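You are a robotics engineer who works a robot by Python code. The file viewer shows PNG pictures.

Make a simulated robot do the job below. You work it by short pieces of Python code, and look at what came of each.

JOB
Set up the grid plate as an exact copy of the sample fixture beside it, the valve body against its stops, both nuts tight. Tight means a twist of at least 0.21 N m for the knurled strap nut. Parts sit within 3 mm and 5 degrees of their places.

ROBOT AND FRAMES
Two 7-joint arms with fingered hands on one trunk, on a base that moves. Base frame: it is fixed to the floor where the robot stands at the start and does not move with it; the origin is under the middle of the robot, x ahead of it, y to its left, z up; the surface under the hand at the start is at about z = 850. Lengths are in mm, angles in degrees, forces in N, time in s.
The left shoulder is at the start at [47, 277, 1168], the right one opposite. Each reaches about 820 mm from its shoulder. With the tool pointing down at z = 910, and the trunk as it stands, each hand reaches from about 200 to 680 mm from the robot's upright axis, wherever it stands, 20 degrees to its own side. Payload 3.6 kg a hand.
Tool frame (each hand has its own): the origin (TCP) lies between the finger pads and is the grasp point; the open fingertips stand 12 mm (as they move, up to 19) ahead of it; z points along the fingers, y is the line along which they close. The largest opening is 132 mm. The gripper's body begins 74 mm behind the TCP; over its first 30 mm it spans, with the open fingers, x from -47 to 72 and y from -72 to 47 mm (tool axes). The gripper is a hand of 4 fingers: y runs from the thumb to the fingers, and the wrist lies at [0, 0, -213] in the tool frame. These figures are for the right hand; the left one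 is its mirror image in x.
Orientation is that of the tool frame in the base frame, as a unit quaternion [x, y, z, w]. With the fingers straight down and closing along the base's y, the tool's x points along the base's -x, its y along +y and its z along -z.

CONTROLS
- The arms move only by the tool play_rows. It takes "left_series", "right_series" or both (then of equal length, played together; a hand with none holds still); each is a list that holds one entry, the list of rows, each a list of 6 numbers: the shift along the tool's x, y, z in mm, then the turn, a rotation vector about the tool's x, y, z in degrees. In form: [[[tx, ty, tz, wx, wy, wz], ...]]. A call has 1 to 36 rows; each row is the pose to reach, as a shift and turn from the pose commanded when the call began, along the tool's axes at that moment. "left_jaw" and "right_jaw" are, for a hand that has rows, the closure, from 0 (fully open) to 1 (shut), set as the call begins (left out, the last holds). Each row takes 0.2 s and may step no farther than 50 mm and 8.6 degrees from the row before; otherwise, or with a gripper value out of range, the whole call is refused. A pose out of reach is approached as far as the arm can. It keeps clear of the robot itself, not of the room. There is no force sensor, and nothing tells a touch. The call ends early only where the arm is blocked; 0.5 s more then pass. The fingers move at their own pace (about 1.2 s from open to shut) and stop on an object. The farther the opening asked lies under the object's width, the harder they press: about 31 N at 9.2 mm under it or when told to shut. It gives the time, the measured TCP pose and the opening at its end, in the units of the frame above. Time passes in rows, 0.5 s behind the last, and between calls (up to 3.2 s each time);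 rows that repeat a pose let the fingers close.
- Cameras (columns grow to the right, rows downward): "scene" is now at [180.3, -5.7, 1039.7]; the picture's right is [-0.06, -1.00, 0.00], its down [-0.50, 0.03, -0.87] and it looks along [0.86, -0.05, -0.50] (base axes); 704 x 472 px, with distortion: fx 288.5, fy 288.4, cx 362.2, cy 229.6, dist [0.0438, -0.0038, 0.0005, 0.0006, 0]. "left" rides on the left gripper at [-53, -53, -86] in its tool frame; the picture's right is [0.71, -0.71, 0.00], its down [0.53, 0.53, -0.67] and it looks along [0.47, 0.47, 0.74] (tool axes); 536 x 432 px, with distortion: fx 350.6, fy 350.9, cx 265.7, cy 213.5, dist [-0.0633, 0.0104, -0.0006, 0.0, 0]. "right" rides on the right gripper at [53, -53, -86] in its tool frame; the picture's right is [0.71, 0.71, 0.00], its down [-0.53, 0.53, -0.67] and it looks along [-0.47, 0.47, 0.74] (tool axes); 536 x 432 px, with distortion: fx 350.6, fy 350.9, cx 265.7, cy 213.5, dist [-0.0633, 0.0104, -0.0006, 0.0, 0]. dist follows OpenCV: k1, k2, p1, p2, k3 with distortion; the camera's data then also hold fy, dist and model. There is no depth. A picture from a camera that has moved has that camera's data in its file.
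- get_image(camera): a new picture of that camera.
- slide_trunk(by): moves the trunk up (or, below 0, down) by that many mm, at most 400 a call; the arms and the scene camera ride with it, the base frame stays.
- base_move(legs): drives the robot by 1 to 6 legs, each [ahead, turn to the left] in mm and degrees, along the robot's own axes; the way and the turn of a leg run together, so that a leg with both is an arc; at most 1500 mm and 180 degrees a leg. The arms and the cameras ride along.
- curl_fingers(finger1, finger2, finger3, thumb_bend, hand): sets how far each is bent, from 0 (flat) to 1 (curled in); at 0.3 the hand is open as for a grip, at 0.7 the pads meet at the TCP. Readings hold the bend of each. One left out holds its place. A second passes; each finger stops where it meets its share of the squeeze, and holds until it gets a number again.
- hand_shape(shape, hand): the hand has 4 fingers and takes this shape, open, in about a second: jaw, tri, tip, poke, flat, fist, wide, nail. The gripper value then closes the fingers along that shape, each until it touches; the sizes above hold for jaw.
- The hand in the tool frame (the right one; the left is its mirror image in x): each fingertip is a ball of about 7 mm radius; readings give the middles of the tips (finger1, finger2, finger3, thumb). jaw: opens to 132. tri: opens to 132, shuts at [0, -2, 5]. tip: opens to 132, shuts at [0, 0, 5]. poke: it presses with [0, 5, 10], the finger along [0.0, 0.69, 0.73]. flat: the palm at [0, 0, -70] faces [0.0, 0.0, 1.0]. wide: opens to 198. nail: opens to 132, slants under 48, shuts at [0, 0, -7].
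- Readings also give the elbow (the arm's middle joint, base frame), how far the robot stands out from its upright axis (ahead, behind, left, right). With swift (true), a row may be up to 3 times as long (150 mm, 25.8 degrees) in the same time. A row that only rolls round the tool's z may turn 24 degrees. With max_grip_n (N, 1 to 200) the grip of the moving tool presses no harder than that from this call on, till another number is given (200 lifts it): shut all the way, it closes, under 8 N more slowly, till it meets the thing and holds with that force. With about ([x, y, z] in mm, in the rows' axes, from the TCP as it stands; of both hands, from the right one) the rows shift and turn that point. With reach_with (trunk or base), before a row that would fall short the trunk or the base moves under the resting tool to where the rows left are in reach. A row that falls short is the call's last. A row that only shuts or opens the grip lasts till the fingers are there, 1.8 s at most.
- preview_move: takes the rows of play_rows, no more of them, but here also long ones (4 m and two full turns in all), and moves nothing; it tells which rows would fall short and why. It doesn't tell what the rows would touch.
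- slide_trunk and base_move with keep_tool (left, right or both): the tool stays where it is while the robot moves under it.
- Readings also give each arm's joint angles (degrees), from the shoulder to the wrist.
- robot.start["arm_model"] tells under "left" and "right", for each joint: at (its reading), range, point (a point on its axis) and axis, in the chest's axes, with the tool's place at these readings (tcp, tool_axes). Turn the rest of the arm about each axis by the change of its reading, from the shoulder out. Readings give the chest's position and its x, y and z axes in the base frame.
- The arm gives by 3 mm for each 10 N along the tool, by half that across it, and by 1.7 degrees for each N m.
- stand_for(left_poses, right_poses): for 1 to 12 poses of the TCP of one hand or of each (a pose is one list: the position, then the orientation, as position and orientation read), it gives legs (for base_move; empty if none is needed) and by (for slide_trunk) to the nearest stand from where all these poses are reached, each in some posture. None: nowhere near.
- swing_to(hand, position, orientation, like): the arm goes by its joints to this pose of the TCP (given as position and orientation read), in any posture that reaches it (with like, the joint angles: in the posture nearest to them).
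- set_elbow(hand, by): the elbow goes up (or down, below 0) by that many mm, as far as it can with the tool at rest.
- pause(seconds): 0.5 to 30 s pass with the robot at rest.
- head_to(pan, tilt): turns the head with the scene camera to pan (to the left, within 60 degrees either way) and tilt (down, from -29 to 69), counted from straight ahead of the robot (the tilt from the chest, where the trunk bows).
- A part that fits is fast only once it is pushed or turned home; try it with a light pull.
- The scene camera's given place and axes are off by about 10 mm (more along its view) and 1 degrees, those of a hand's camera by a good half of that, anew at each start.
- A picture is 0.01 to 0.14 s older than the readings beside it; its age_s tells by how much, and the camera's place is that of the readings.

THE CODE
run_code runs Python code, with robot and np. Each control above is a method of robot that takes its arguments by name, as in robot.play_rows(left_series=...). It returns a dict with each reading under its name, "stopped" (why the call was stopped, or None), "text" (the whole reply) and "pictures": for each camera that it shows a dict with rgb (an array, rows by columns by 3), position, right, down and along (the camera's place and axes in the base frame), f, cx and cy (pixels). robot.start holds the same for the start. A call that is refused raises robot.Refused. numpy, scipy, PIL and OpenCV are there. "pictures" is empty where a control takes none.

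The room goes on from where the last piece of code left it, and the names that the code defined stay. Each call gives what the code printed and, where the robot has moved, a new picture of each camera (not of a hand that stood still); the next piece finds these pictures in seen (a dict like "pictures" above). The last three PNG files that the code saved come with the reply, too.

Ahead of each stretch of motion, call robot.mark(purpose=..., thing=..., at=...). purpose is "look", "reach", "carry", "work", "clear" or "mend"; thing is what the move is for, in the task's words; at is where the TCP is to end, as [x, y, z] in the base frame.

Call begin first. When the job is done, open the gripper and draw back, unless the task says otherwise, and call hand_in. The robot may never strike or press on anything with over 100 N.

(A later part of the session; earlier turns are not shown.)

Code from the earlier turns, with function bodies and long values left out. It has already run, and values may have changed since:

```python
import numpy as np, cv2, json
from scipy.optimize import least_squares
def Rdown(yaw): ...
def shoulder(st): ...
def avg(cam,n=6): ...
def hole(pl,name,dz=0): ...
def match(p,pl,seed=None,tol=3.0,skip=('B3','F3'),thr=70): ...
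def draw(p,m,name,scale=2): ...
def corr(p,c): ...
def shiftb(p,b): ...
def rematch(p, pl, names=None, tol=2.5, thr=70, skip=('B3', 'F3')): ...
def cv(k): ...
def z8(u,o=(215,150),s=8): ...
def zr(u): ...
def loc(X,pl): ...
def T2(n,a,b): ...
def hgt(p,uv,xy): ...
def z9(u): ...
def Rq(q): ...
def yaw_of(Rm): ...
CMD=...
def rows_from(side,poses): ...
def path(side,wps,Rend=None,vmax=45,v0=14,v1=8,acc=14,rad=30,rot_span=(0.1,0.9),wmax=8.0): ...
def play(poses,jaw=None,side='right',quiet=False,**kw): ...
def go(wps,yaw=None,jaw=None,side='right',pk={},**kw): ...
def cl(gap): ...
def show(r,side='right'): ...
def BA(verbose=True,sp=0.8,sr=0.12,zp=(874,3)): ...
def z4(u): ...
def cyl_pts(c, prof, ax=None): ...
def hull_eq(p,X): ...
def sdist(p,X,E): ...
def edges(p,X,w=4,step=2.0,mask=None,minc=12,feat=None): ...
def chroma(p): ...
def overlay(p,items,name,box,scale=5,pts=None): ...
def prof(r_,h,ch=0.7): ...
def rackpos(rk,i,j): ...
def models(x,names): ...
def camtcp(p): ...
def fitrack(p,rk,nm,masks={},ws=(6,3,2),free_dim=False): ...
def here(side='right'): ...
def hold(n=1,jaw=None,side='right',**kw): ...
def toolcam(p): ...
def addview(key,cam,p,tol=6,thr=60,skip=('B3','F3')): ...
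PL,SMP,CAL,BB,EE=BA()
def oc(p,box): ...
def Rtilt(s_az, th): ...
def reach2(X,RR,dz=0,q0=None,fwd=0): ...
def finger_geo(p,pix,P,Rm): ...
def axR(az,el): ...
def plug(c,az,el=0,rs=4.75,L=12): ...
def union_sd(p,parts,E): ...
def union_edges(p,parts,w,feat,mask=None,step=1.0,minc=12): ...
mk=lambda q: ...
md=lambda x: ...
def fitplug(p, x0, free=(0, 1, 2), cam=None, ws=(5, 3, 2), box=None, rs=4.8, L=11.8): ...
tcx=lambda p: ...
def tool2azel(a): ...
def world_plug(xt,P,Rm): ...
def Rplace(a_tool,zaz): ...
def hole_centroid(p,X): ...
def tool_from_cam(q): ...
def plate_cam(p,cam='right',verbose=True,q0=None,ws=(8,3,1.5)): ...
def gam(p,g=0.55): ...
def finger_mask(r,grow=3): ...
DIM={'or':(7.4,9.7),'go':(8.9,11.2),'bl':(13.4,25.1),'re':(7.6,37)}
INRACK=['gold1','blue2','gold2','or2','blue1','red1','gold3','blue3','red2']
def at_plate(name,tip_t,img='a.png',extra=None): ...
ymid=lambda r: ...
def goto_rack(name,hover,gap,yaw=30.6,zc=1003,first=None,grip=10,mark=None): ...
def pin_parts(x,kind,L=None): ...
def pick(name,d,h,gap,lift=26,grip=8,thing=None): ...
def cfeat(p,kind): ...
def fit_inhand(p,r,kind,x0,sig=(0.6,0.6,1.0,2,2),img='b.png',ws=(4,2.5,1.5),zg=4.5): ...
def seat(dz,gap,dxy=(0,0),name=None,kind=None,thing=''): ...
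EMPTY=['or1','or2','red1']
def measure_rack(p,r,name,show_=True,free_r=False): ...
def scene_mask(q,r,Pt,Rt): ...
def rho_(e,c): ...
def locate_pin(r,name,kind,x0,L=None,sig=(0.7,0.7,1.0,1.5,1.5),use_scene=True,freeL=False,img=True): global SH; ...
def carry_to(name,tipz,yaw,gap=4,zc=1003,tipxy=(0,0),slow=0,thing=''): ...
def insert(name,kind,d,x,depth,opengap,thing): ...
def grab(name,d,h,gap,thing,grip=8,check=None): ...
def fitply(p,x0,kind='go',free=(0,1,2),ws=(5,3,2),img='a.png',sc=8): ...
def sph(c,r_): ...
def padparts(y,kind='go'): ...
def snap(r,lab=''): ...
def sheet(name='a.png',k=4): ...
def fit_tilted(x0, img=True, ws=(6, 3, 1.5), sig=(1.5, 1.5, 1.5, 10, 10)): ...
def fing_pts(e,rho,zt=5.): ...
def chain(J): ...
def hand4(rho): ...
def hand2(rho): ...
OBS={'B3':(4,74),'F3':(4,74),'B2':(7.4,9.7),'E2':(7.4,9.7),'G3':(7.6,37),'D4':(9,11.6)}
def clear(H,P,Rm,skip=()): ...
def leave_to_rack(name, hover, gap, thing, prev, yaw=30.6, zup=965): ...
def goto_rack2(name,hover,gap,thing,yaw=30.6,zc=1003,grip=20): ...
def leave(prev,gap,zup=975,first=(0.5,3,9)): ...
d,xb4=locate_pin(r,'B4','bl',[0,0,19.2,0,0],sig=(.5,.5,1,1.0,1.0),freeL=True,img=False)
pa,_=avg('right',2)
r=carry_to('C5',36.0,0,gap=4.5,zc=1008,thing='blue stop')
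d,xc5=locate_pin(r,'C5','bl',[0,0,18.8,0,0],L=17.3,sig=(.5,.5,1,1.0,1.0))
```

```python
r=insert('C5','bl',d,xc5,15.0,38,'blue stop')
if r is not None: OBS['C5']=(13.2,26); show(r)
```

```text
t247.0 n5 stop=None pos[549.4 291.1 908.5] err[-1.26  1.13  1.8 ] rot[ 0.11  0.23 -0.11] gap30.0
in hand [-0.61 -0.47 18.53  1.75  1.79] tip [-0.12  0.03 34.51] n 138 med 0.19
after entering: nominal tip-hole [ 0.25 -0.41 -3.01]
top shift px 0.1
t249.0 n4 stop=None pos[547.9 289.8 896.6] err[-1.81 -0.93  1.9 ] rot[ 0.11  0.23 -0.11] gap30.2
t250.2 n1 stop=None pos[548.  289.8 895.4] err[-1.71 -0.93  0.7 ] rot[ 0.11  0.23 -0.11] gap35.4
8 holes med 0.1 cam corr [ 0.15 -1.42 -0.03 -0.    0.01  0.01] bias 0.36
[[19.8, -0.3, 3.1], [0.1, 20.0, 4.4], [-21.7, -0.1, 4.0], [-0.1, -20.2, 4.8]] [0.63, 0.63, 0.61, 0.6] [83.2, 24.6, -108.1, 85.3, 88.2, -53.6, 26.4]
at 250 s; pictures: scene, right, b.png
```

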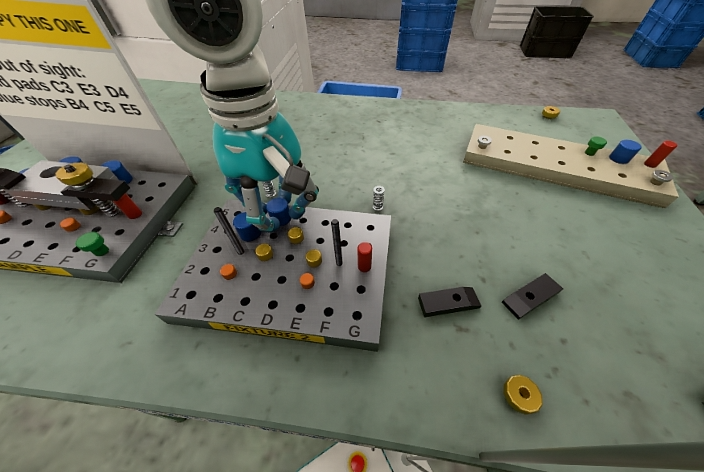

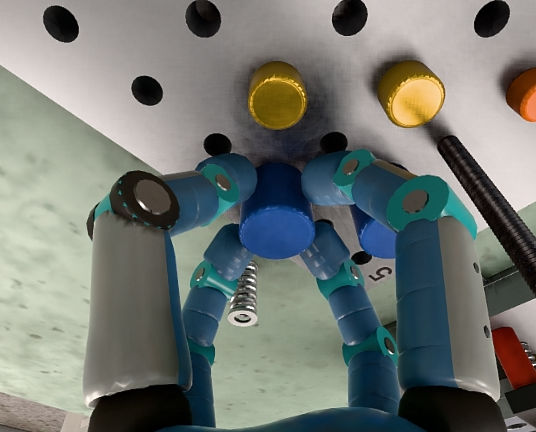

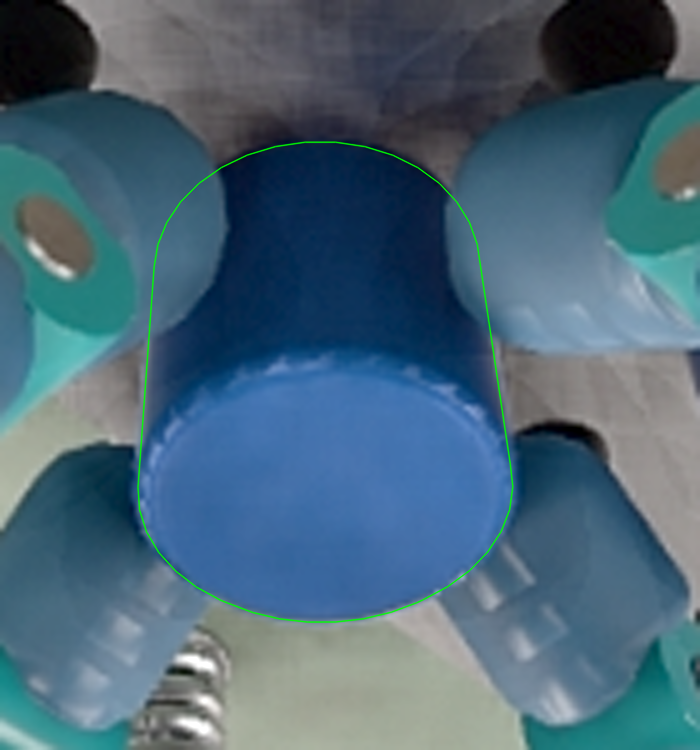

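```python
r=goto_rack('blue3',62,40,zc=1008,grip=20,mark='blue stop'); show(r)
pa,_=avg('right',2); d,rk=measure_rack(pa,r,'blue3')
r=grab('blue3',d,22,17,'blue stop',grip=20,check=24.5)
for yaw in (0,):
    Rf=Rdown(yaw); P=hole(PL,'E5',21); print(yaw,clear(hand4(18),P,Rf),clear(hand4(27),P,Rf),reach2(P,Rf))
```

```text
t254.8 n18 stop=None pos[ 748.8 -198.4  935. ] err[-2.94 -0.19  0.5 ] rot[0.08 0.14 0.25] gap39.6
[[26.4, -0.1, 5.0], [-0.7, 26.3, 5.0], [-26.0, 0.6, 4.6], [-0.8, -25.7, 5.5]] [0.58, 0.59, 0.58, 0.58] [72.5, 99.2, -121.5, 100.4, 100.6, -38.0, -76.6]
rack [737.84 -71.35 873.46 -14.39   5.5 ] med 0.17 {'blue3': 93, 'red2': 94, 'or1': 0, 'or2': 43, 'red1': 39, 'gold1': 18, 'gold2': 13, 'gold3': 46, 'blue1': 34, 'blue2': 3} own [0.   0.09] rel [  1.75  -0.18 -62.29] cam-cmd [-2.86 -0.06  1.25]
t256.3 n5 stop=None pos[ 753.5 -197.9  894.9] err[0.01 0.48 0.69] rot[0.08 0.14 0.25] gap39.6
rack [737.01 -70.19 873.45 -14.45   5.51] med 0.25 {'blue3': 84, 'red2': 103, 'or1': 0, 'or2': 0, 'red1': 42, 'gold1': 21, 'gold2': 60, 'gold3': 16, 'blue1': 37, 'blue2': 0} own [0.08 0.29] rel [ -2.23  -0.75 -21.32] cam-cmd [-1.51  2.04  0.55]
OFF CENTRE OR HIGH
0 {'C5': 7.3, 'plate': 7.7, 'D4': 14.9} {'C5': 0.7, 'plate': 7.7, 'D4': 12.9} (array([  77.13,   34.8 , -103.44,   98.34,   76.74,  -57.93,   31.5 ]), np.float64(0.0020302383502302625))
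at 256 s; pictures: scene, right, a.png
```

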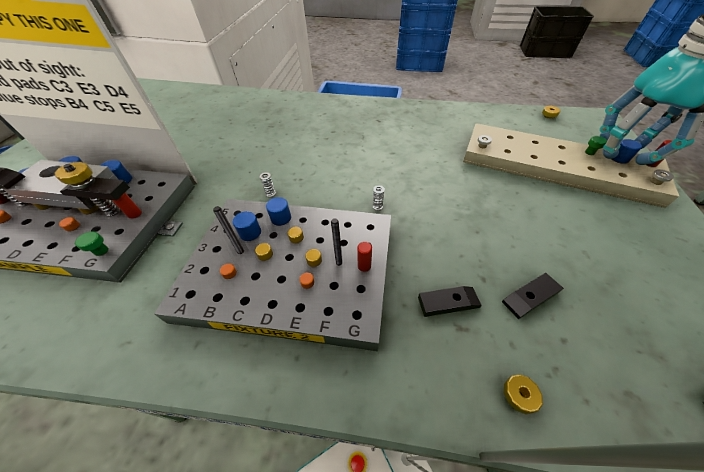

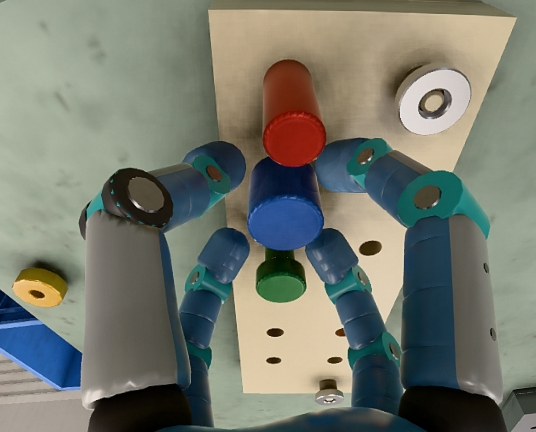

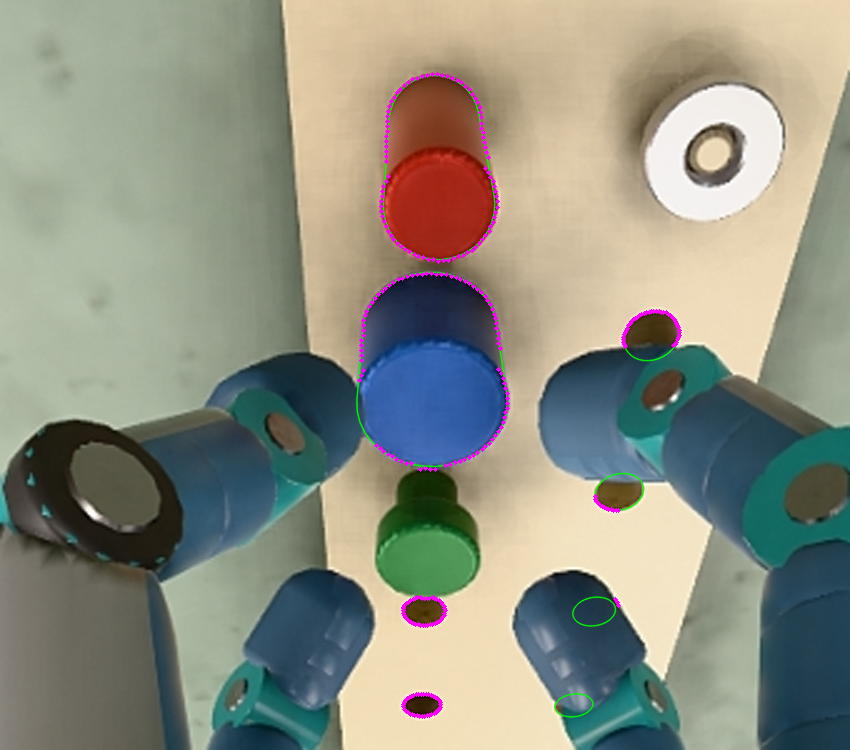

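```python
r=play([(here()+[-1.8,-0.6,-0.3],CMD['right'][1])]*2,cl(17),max_grip_n=20); show(r)
t=np.array(r['right_fingertips'])
if t[0,0]-t[2,0]>37: r=hold(1,cl(17)); show(r)
INRACK.remove('blue3'); EMPTY.append('blue3')
r=carry_to('E5',36.5,0,gap=4.5,zc=1008,thing='blue stop'); show(r)
d,xe5=locate_pin(r,'E5','bl',[0,0,19.3,0,0],L=17.3,sig=(.7,.7,1.3,1.0,1.0))
```

```text
t257.1 n2 stop=None pos[ 749.8 -199.   895.1] err[-1.89 -0.02  1.19] rot[0.08 0.14 0.25] gap25.7
[[17.5, 0.1, 4.9], [0.1, 17.5, 4.1], [-16.6, 0.7, 3.1], [-0.4, -16.7, 3.7]] [0.64, 0.64, 0.64, 0.63] [66.5, 93.0, -121.5, 95.3, 102.6, -31.8, -77.2]
t261.3 n19 stop=None pos[550.4 229.6 914.6] err[-0.62 -0.97 -0.56] rot[0.34 0.11 0.  ] gap26.3
[[17.0, -0.5, 4.6], [-0.7, 17.2, 4.4], [-16.6, 0.7, 3.1], [0.2, -15.5, 4.2]] [0.65, 0.64, 0.65, 0.63] [80.9, 36.9, -104.0, 102.3, 79.0, -58.0, 32.8]
8 holes med 0.06 cam corr [ 1.6   0.11  0.33 -0.   -0.01 -0.03] bias 0.25
23 holes med 0.06 cam corr [-0.18  0.25 -0.7   0.    0.06 -0.06] bias -0.04
in hand [-0.06  0.65 19.74 -1.21  0.31 17.3 ] tip [-0.42  0.75 37.04] n 138 60 tip-hole [-0.47  0.78  2.95] tool-cmd [-2.09  0.66 -0.02]
at 261 s; pictures: scene, right, a.png, b.png
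```

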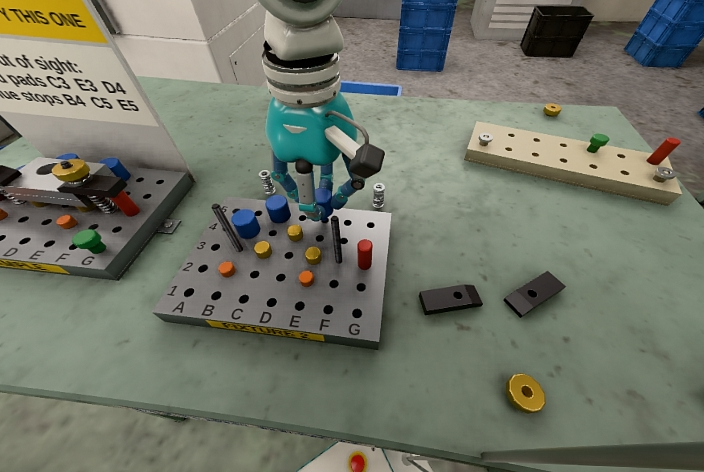

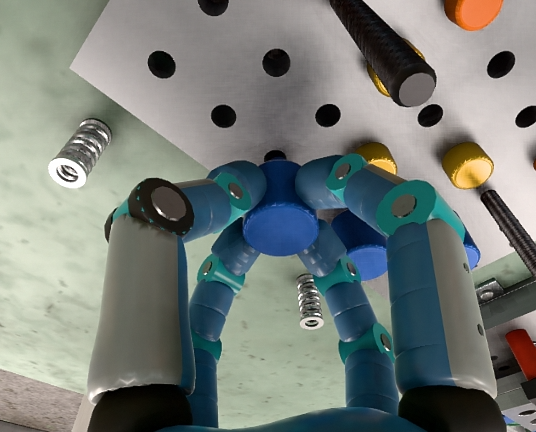

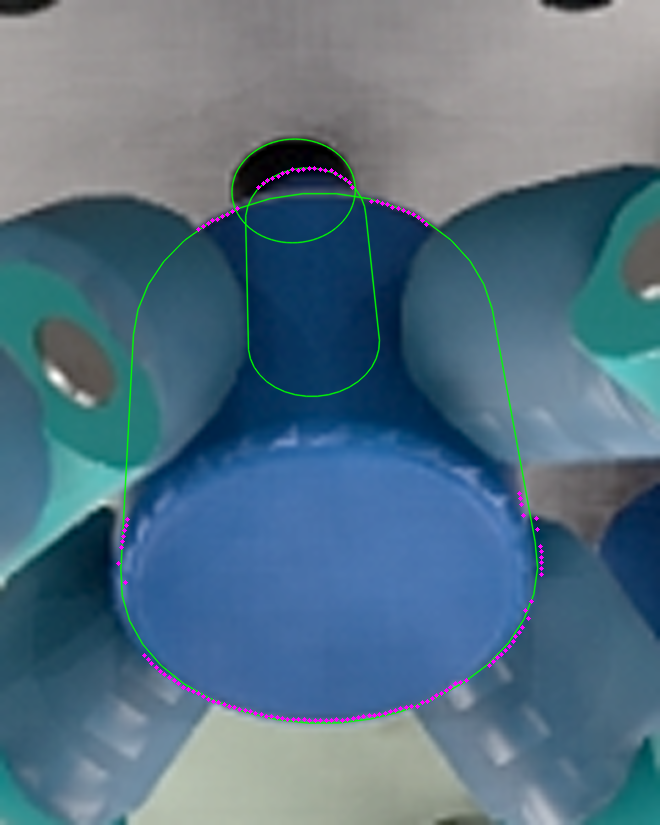

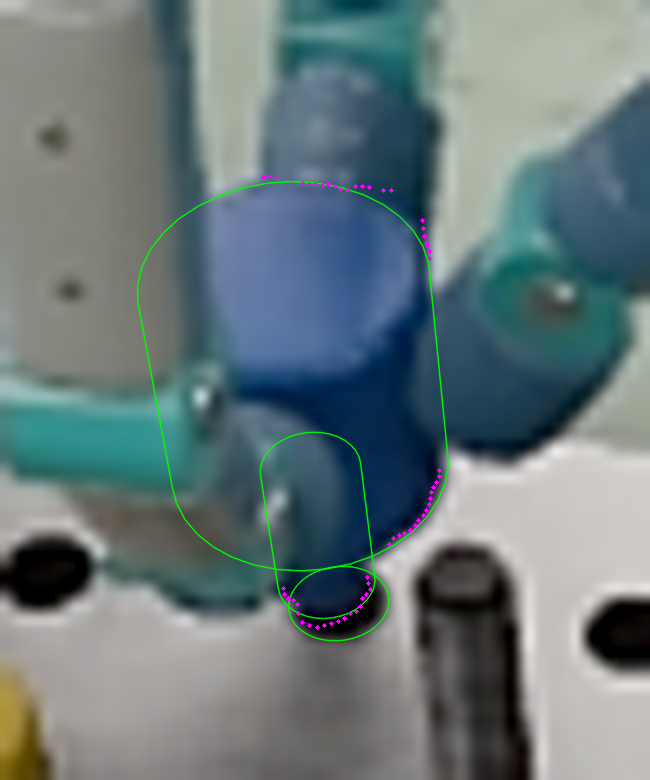

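```python
r=insert('E5','bl',d,xe5,15.0,36,'blue stop')
if r is not None: OBS['E5']=(13.2,26); show(r)
for yaw in (135,-45):
  for h in (30,33,36):
    Rf=Rdown(yaw); P=hole(PL,'A3',h); print(yaw,h,clear(hand4(12),P,Rf),clear(hand4(19),P,Rf),reach2(P,Rf))
```

```text
t262.7 n5 stop=None pos[550.3 229.1 908.6] err[-1.19 -0.69  0.59] rot[0.23 0.23 0.  ] gap26.3
in hand [ 0.01  0.41 19.65 -1.79 -0.08] tip [-0.49  0.38 35.64] n 134 med 0.27
after entering: nominal tip-hole [ 0.74  0.35 -3.31]
top shift px -0.24
t264.0 n4 stop=None pos[550.4 230.1 898. ] err[-1.03  0.25  1.68] rot[0. 0. 0.] gap26.3
t265.5 n1 stop=None pos[549.9 230.6 898.3] err[-1.53  0.75  1.98] rot[0.11 0.   0.  ] gap35.0
6 holes med 0.08 cam corr [-0.36 -0.17  1.74 -0.17  0.15  0.07] bias 0.33
[[23.2, -0.2, 4.8], [-0.3, 25.0, 4.5], [-23.8, 0.7, 4.7], [-0.2, -23.7, 5.2]] [0.59, 0.59, 0.59, 0.6] [79.7, 35.2, -105.6, 99.9, 78.1, -56.3, 32.5]
135 30 {'B4': 3.7, 'B3': 7.6, 'plate': 16.7} {'B4': -1.2, 'B3': 8.2, 'B2': 13.9} (array([  84.67,   12.26, -103.96,   75.69,   90.87,  -58.62, -106.51]), np.float64(0.09441157333278259))
135 33 {'B4': 5.8, 'B3': 7.6, 'plate': 19.7} {'B4': 0.8, 'B3': 8.2, 'B2': 16.0} (array([  84.96,   12.51, -103.77,   76.1 ,   90.98,  -58.84, -106.39]), np.float64(0.08982335014810235))
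135 36 {'B3': 7.6, 'B4': 7.8, 'plate': 22.7} {'B4': 2.7, 'B3': 8.2, 'B2': 18.4} (array([  85.25,   12.75, -103.57,   76.5 ,   91.09,  -59.06, -106.27]), np.float64(0.08554851912645602))
-45 30 {'B4': 3.7, 'B3': 7.6, 'plate': 16.7} {'B4': -1.2, 'B3': 8.2, 'B2': 13.9} (array([ 79.74,  13.21, -97.15,  75.68,  84.39, -64.34,  73.16]), np.float64(0.04501556031838076))
-45 33 {'B4': 5.8, 'B3': 7.6, 'plate': 19.7} {'B4': 0.8, 'B3': 8.2, 'B2': 16.0} (array([ 80.06,  13.44, -97.03,  76.09,  84.58, -64.52,  73.31]), np.float64(0.044570712170669276))
-45 36 {'B3': 7.6, 'B4': 7.8, 'plate': 22.7} {'B4': 2.7, 'B3': 8.2, 'B2': 18.4} (array([ 80.38,  13.66, -96.91,  76.49,  84.78, -64.7 ,  73.45]), np.float64(0.0442145953677362))
at 265 s; pictures: scene, right, b.png
```

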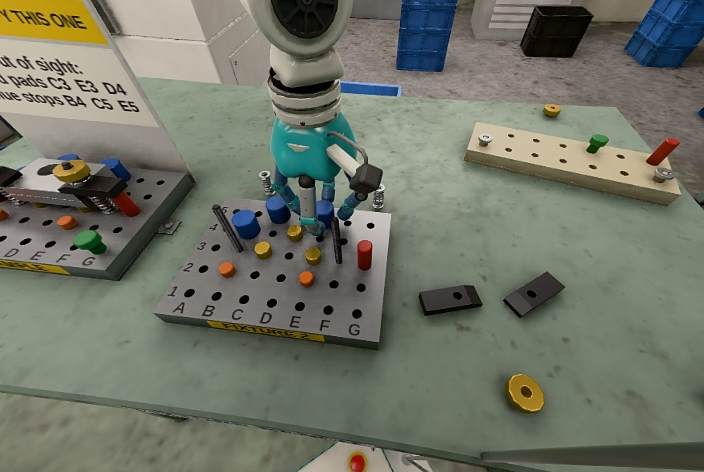

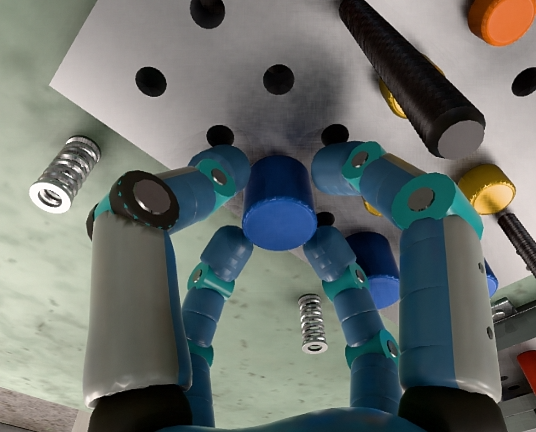

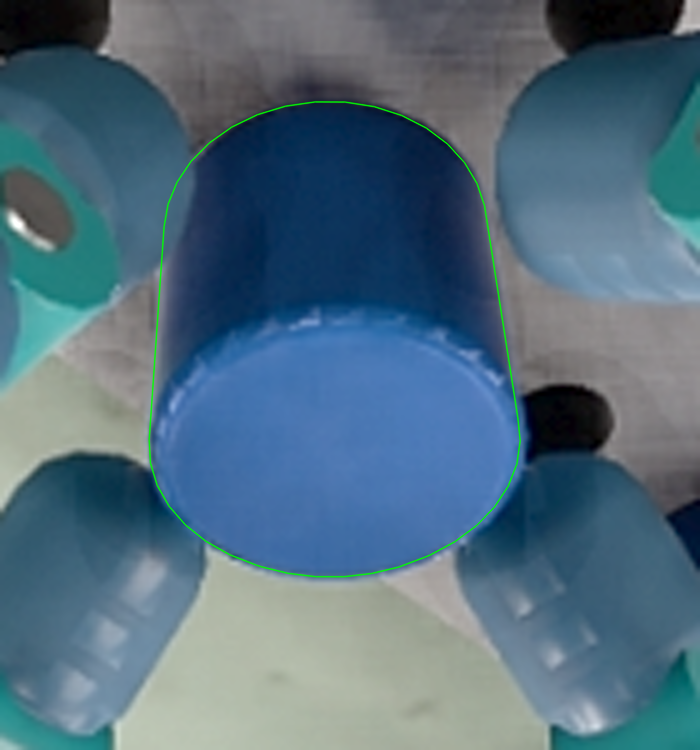

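```python
r=goto_rack('red2',70,33,zc=1008,grip=20,mark='red heel post'); show(r)
pa,_=avg('right',2); d,rk=measure_rack(pa,r,'red2')
r=grab('red2',d,33.5,7,'red heel post',grip=20,check=36)
if r is not None:
    p,_=avg('right',3); xr,tip=fit_inhand(p,r,'re',[0,0,32,0,0],sig=(.6,.6,3,1,1),img='b.png',ws=(6,3,1.5))
```

```text
t269.6 n18 stop=None pos[ 738.7 -237.5  943.1] err[-2.99 -0.58  0.6 ] rot[ 0.11  0.03 -0.33] gap33.6
[[23.5, 0.1, 4.8], [0.1, 22.9, 5.1], [-22.4, -0.1, 5.0], [0.2, -22.2, 4.6]] [0.6, 0.6, 0.6, 0.6] [65.2, 104.8, -115.6, 100.9, 102.4, -38.0, -82.9]
rack [737.31 -70.13 873.65 -14.45   5.49] med 0.12 {'red2': 78, 'or1': 8, 'or2': 0, 'red1': 34, 'gold1': 30, 'gold2': 17, 'gold3': 21, 'blue1': 30, 'blue2': 0, 'blue3': 40} own [-0.   -0.01] rel [  0.73   0.28 -70.37] cam-cmd [-2.45  0.58  1.52]
t270.6 n4 stop=None pos[ 739.7 -235.3  907.5] err[-2.73  1.34  1.87] rot[ 0.11  0.03 -0.33] gap33.6
rack [736.5  -69.81 871.42 -14.35   5.5 ] med 0.15 {'red2': 92, 'or1': 26, 'or2': 47, 'red1': 36, 'gold1': 32, 'gold2': 0, 'gold3': 0, 'blue1': 32, 'blue2': 0, 'blue3': 0} own [0.01 0.04] rel [  0.46  -0.76 -34.67] cam-cmd [-3.42  1.72  0.46]
t271.7 n1 stop=None pos[ 739.6 -236.2  907.2] err[-2.83  0.44  1.57] rot[ 0.14 -0.08 -0.33] gap14.1
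[[11.4, -0.2, 3.9], [-0.3, 11.9, 4.0], [-11.7, 0.4, 3.7], [0.0, -11.6, 3.9]] [0.67, 0.68, 0.68, 0.66] [60.8, 99.1, -116.5, 97.1, 103.2, -32.2, -82.4]
in hand [ 0.9  -1.29 30.64 -0.19 -1.44] tip [ 0.85 -1.69 46.63] n 98 med 0.23
at 272 s; pictures: scene, right, a.png, b.png
```

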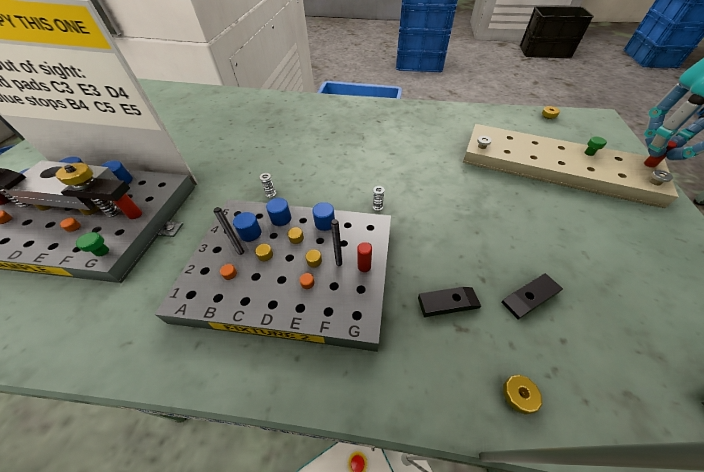

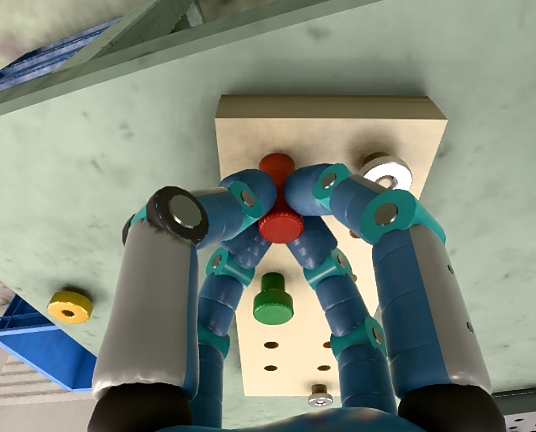

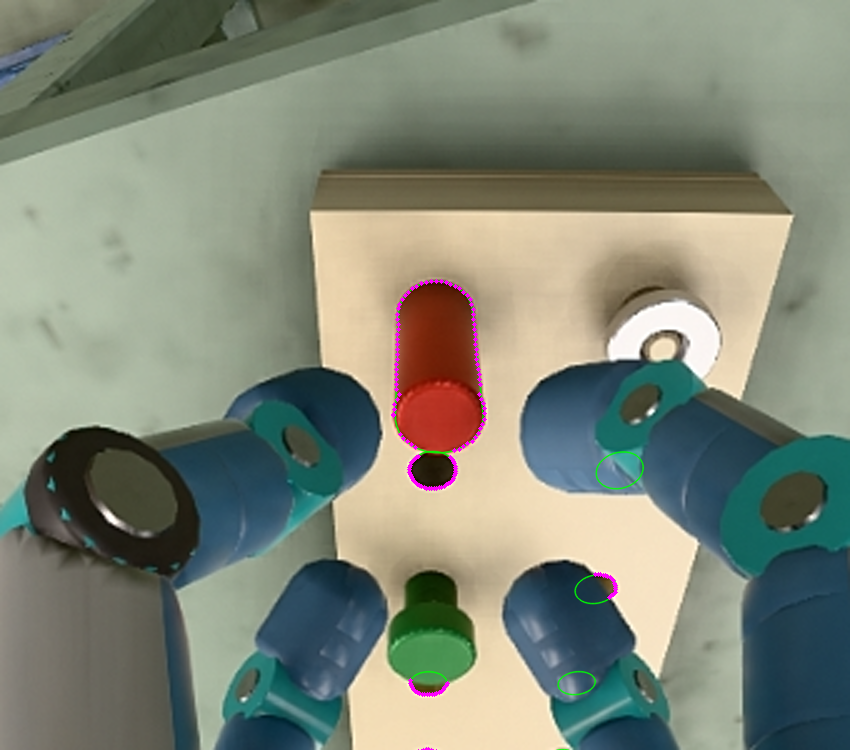

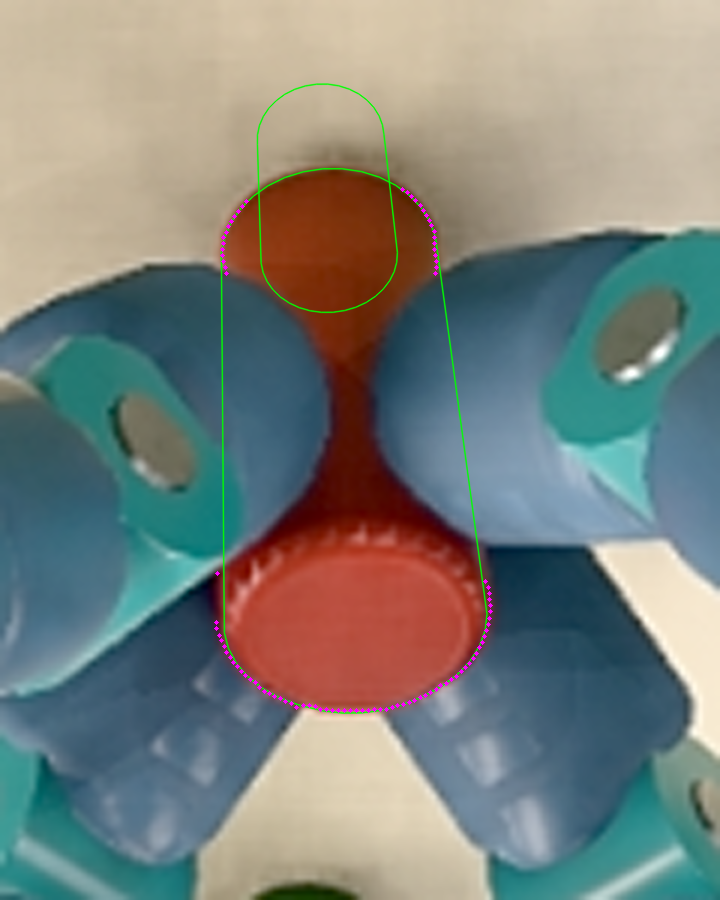

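```python
print(SMP)
r=carry_to('A3',48.5,135,gap=5,zc=1022,thing='red heel post'); show(r)
d,xa3=locate_pin(r,'A3','re',[0,0,31.8,0,0],L=17,sig=(.5,.5,1.3,1.5,1.5),freeL=True)
```

```text
[524.99 571.08 875.16   0.79  30.  ]
t277.1 n25 stop=None pos[486.6 348.5 928.9] err[-2.66 -1.17  1.24] rot[ 0.19  0.17 -0.28] gap14.6
[[11.4, -0.2, 3.9], [-0.3, 11.9, 4.0], [-11.7, 0.4, 3.7], [0.0, -11.6, 3.9]] [0.68, 0.68, 0.68, 0.66] [82.7, 14.9, -97.8, 79.0, 86.6, -64.0, -105.2]
7 holes med 0.09 cam corr [-1.54 -1.65  0.34 -0.03  0.05  0.15] bias 0.16
23 holes med 0.06 cam corr [ 0.18  0.16 -0.49 -0.01 -0.   -0.04] bias -0.03
in hand [ 0.16 -0.35 31.83  0.53 -1.35 17.59] tip [ 0.32 -0.77 49.42] n 148 62 tip-hole [0.68 0.44 3.96] tool-cmd [-0.98  0.9   0.88]
at 277 s; pictures: scene, right, a.png, b.png
```

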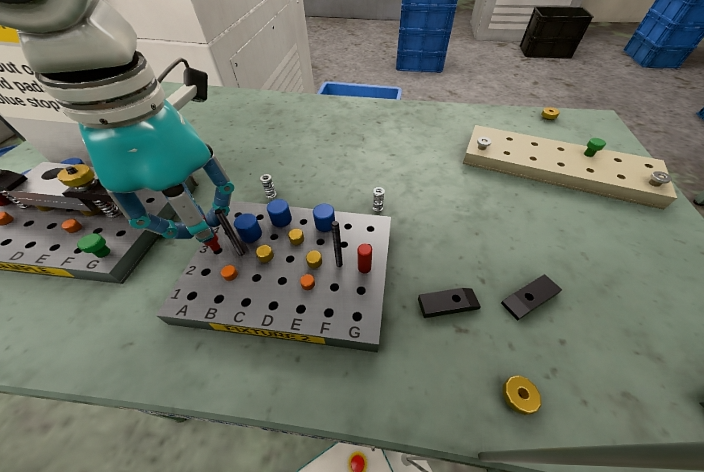

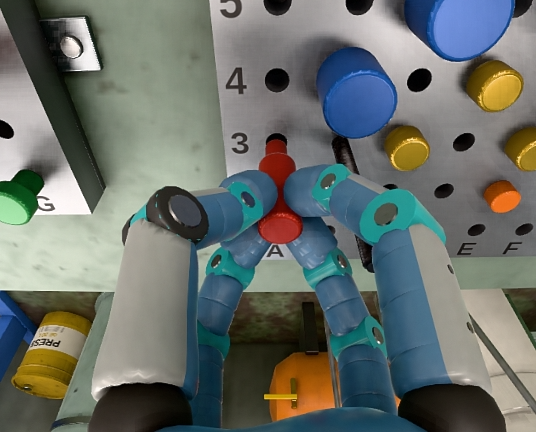

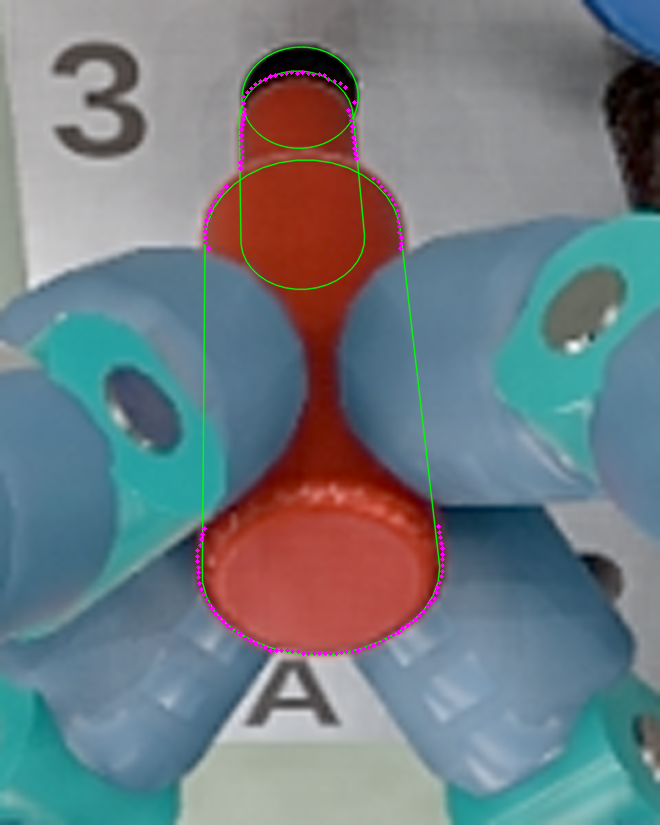

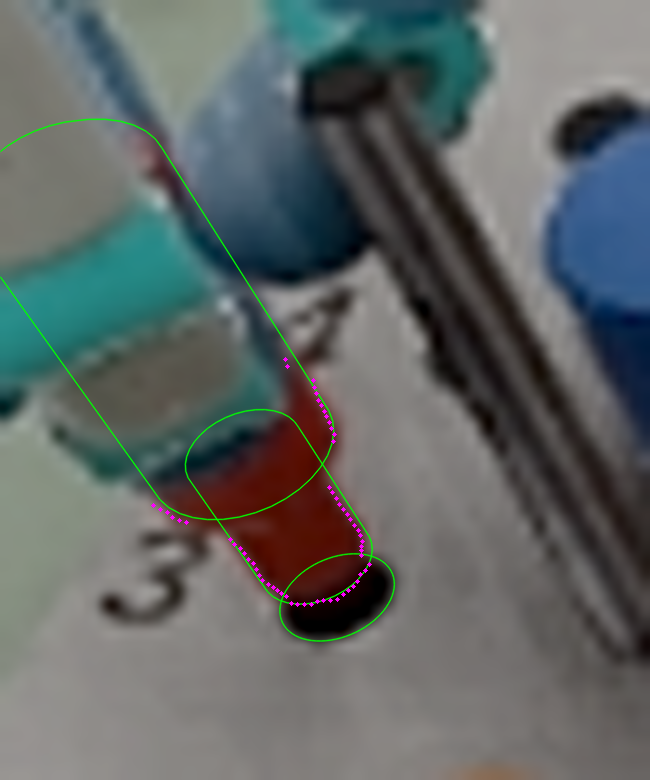

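```python
xa3[2]=33.0
r=insert('A3','re',d,xa3,13.0,24,'red heel post')
if r is not None: OBS['A3']=(7.6,38); show(r)
```

```text
t278.5 n5 stop=None pos[487.6 350.1 921.1] err[-0.98  0.87  1.61] rot[ 0.19  0.17 -0.28] gap14.6
in hand [ 0.41  0.03 30.94  0.09  0.52] tip [ 0.43  0.17 46.94] n 141 med 0.25
after entering: nominal tip-hole [ 0.54  0.92 -4.88]
top shift px 2.75
CHECK
at 278 s; pictures: scene, right, b.png
```

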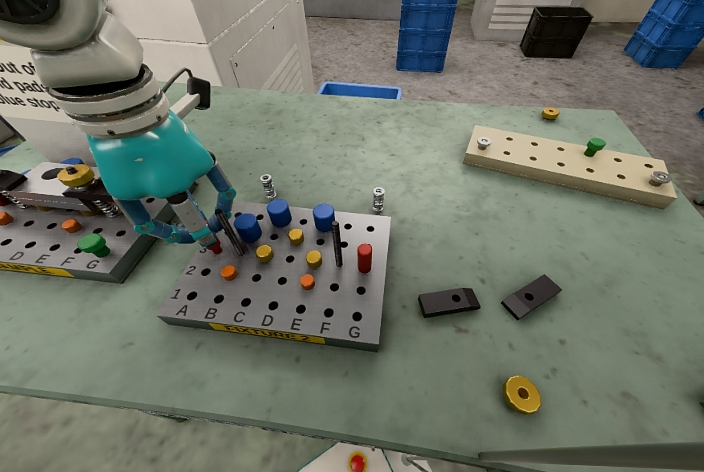

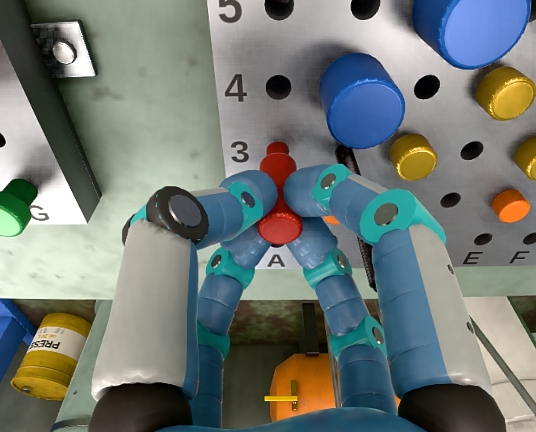

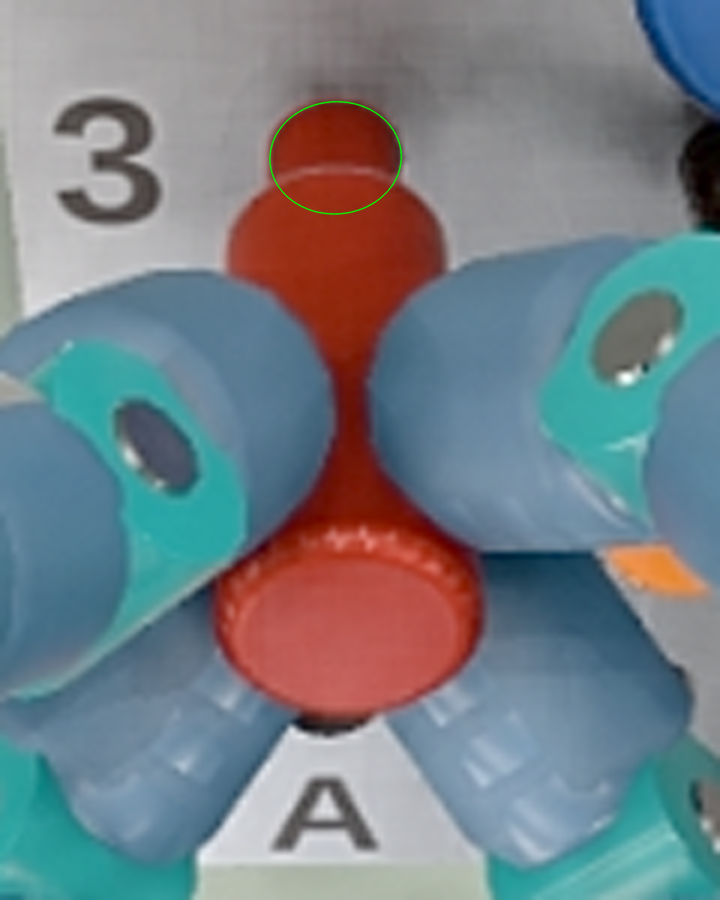

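```python
DIM['re']=(7.6,37.8)
r,pp,q=seat(8.0,25,(-0.4,-0.6),'A3','re','red heel post'); OBS['A3']=(7.6,38); show(r)
```

```text
t279.3 n3 stop=None pos[486.9 349.4 912.1] err[-1.28  0.77  0.61] rot[ 0.19  0.17 -0.28] gap14.6
t280.6 n1 stop=None pos[486.7 349.6 912.5] err[-1.48  0.97  1.01] rot[ 0.19  0.17 -0.28] gap23.6
8 holes med 0.12 cam corr [-1.   -0.22  0.06 -0.12  0.01 -0.1 ] bias 0.2
[[17.3, -0.3, 4.9], [0.0, 17.2, 5.4], [-17.5, -0.1, 5.1], [0.2, -17.6, 5.0]] [0.64, 0.63, 0.63, 0.63] [81.1, 13.6, -98.4, 76.9, 85.6, -63.1, -105.7]
at 281 s; pictures: scene, right, b.png
```

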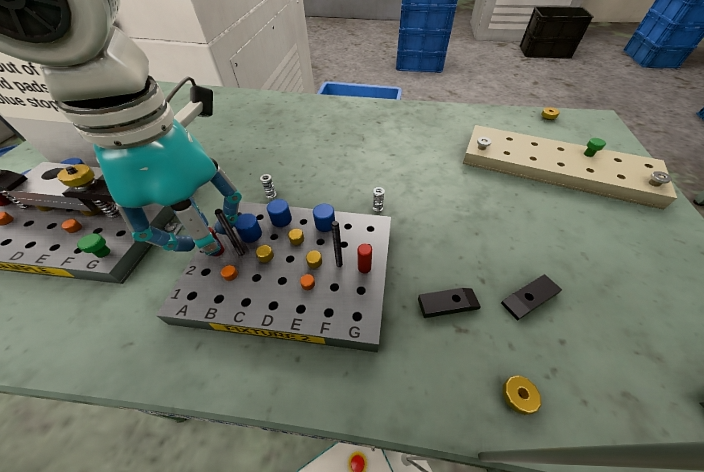

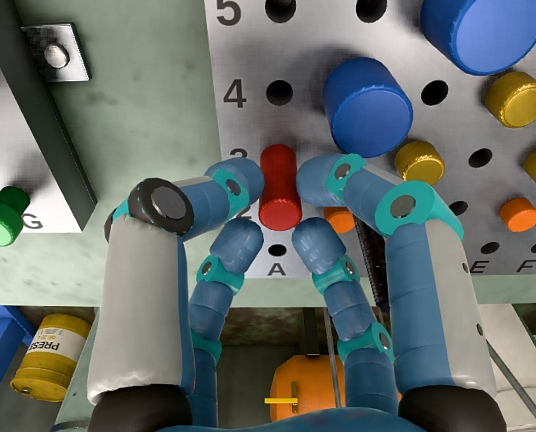

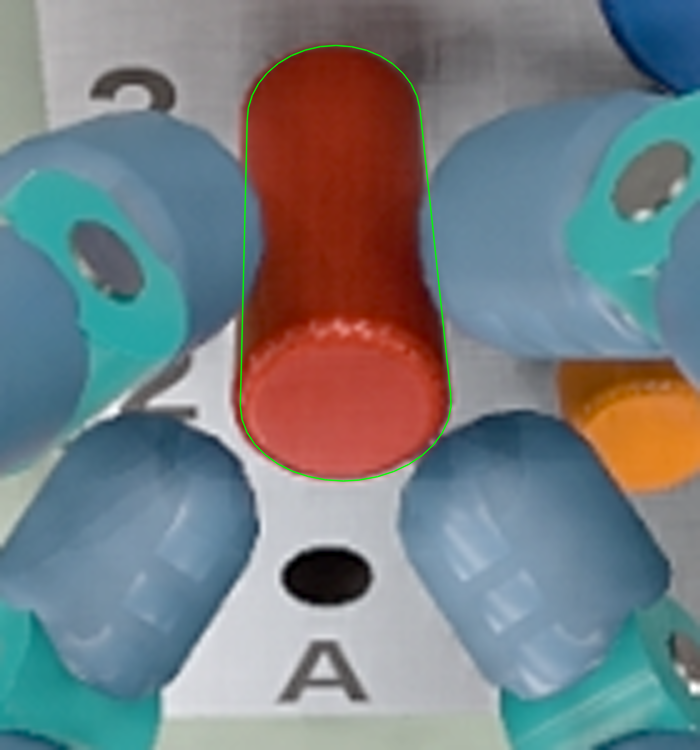

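```python
r=goto_rack('green',58,35,zc=1008,grip=20,mark='green pin'); show(r)
pa,_=avg('right',2); d,rk=measure_rack(pa,r,'green',show_=False)
tc=toolcam(pa); Pc,Rt=camtcp(pa); g0=Rt.T@d
def grparts(x,dims):
    R1,h1,h2,R0=dims
    return [cyl_pts(x[:3],[(R0,0),(R0,-h1)])[::2],cyl_pts(x[:3],[(R1-.6,-h1+.3),(R1,-h1-.4),(R1,-h2+1),(R1-1,-h2)])[::2]]
fm=finger_mask(r,2); ft=cfeat(pa,'gr'); v=np.r_[g0[:2],11,15,23.5,7]
for w in (5,3,1.5):
    E=union_edges(tc,grparts(np.r_[v[:2],g0[2]],v[2:]),w,ft,lambda u:not fm[int(u[1]),int(u[0])],minc=20)
    s=least_squares(lambda v:np.r_[rho_(union_sd(tc,grparts(np.r_[v[:2],g0[2]],v[2:]),E),.4),(v-np.r_[g0[:2],11,15,23.5,7])/[.4,.4,1,2,2,1]],v); v=s.x
print(g0,v); overlay(gam(tc,.7),grparts(np.r_[v[:2],g0[2]],v[2:]),'a.png',(225,100,325,210),7,E)
```

```text
t285.7 n23 stop=None pos[ 760.3 -160.9  931. ] err[-1.49 -1.41  0.5 ] rot[-0.06  0.22  0.  ] gap35.3
[[24.0, 0.3, 5.2], [1.1, 23.7, 5.2], [-24.3, -0.1, 4.5], [-0.4, -23.9, 5.4]] [0.6, 0.6, 0.59, 0.59] [64.5, 94.8, -109.1, 98.8, 97.8, -42.0, -71.0]
rack [738.08 -70.49 872.55 -14.4    5.51] med 0.08 {'or1': 0, 'or2': 84, 'red1': 46, 'gold1': 0, 'gold2': 40, 'gold3': 55, 'blue1': 40, 'blue2': 0, 'blue3': 85} own None rel [ -0.13   1.28 -58.77] cam-cmd [-0.86 -0.71  0.82]
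[-0.69  1.   58.78] [-0.68  1.01 10.74 15.53 24.01  6.41]
at 286 s; pictures: scene, right, a.png
```

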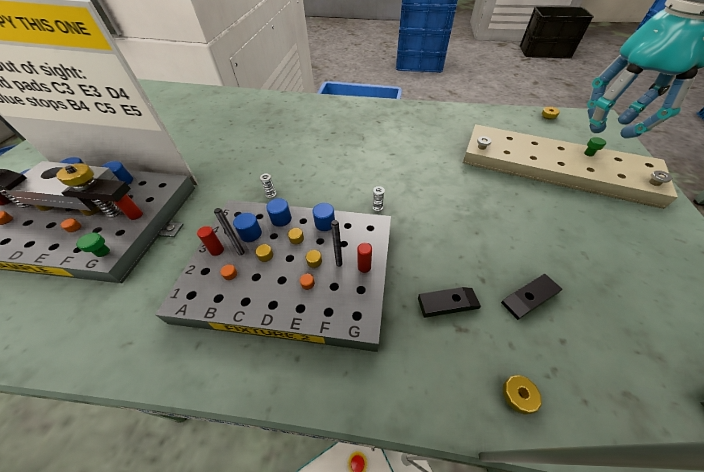

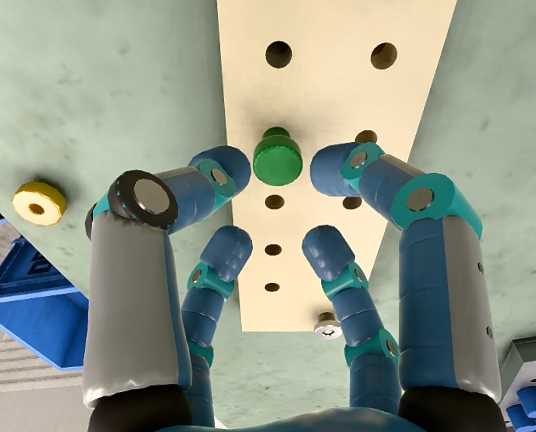

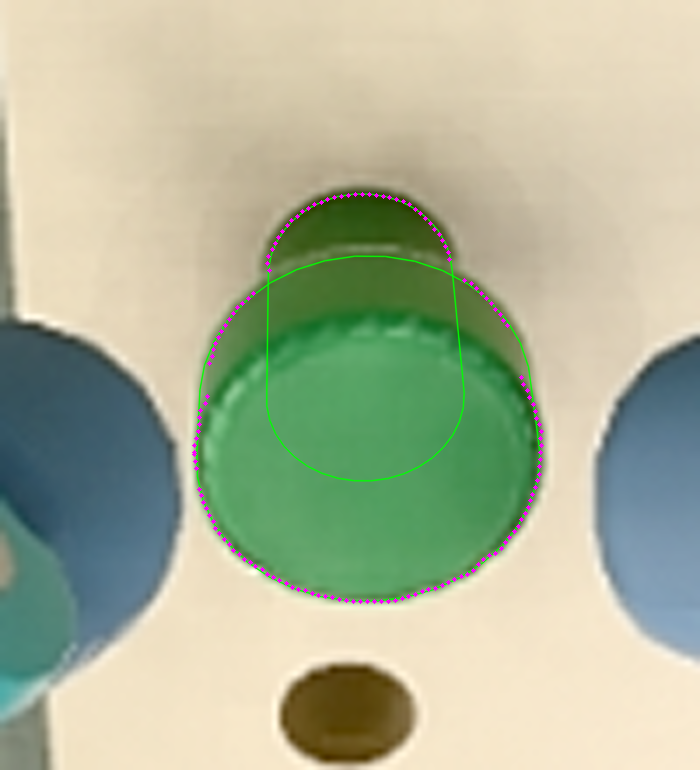

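```python
r=grab('green',d,23.2,12.5,'green pin',grip=20,check=24.6)
if r is not None:
    p,_=avg('right',3); xg,tip=fit_inhand(p,r,'gr',[0,0,21.8,0,0],sig=(.6,.6,3,1,1),img='b.png',ws=(6,3,1.5))
for yaw in (0,45,90,-45):
    Rf=Rdown(yaw); P=hole(PL,'G1',25); print(yaw,clear(hand4(15),P,Rf),clear(hand4(24),P,Rf),reach2(P,Rf))
```

```text
t287.0 n4 stop=None pos[ 758.2 -158.6  896.9] err[-3.46 -0.39  1.97] rot[-0.06  0.22  0.  ] gap35.3
rack [736.79 -70.68 872.13 -14.31   5.52] med 0.09 {'or1': 0, 'or2': 103, 'red1': 50, 'gold1': 12, 'gold2': 0, 'gold3': 61, 'blue1': 42, 'blue2': 51, 'blue3': 104} own None rel [  1.01  -1.51 -23.25] cam-cmd [-3.02  0.65  0.45]
t288.1 n1 stop=None pos[ 758.2 -158.7  896.9] err[-3.46 -0.49  1.97] rot[-0.06  0.22  0.  ] gap22.0
[[14.5, 0.0, 4.0], [0.1, 14.2, 3.2], [-14.2, 0.0, 3.9], [0.3, -15.8, 4.1]] [0.66, 0.66, 0.66, 0.64] [60.5, 89.9, -109.3, 95.1, 97.0, -37.6, -69.9]
in hand [-0.49 -0.15 21.47 -1.12 -0.21] tip [-0.8  -0.21 37.46] n 94 med 0.14
0 {'G3': 9.0, 'plate': 11.7, 'F3': 20.2} {'G3': 4.5, 'plate': 11.7, 'F3': 19.0} (array([ 62.47,  33.33, -94.41, 120.67,  56.6 , -76.71,  53.18]), np.float64(0.10096460845630552))
45 {'plate': 11.7, 'F3': 14.2, 'G3': 26.0} {'plate': 11.7, 'F3': 12.2, 'G3': 24.9} (array([ 67.23,  32.78, -99.05, 120.66,  58.07, -72.32,  11.11]), np.float64(0.2103952434009281))
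90 {'G3': 9.0, 'plate': 11.7, 'F3': 20.2} {'G3': 4.5, 'plate': 11.7, 'F3': 19.0} (array([  72.18,   31.72, -103.87,  120.57,   59.46,  -67.58,  -30.84]), np.float64(0.0011868182543294916))
-45 {'plate': 11.7, 'F3': 14.2, 'G3': 26.0} {'plate': 11.7, 'F3': 12.2, 'G3': 24.9} (array([ 57.97,  33.51, -90.01, 120.69,  55.03, -80.77,  95.38]), np.float64(0.15447304817848762))
at 288 s; pictures: scene, right, b.png
```

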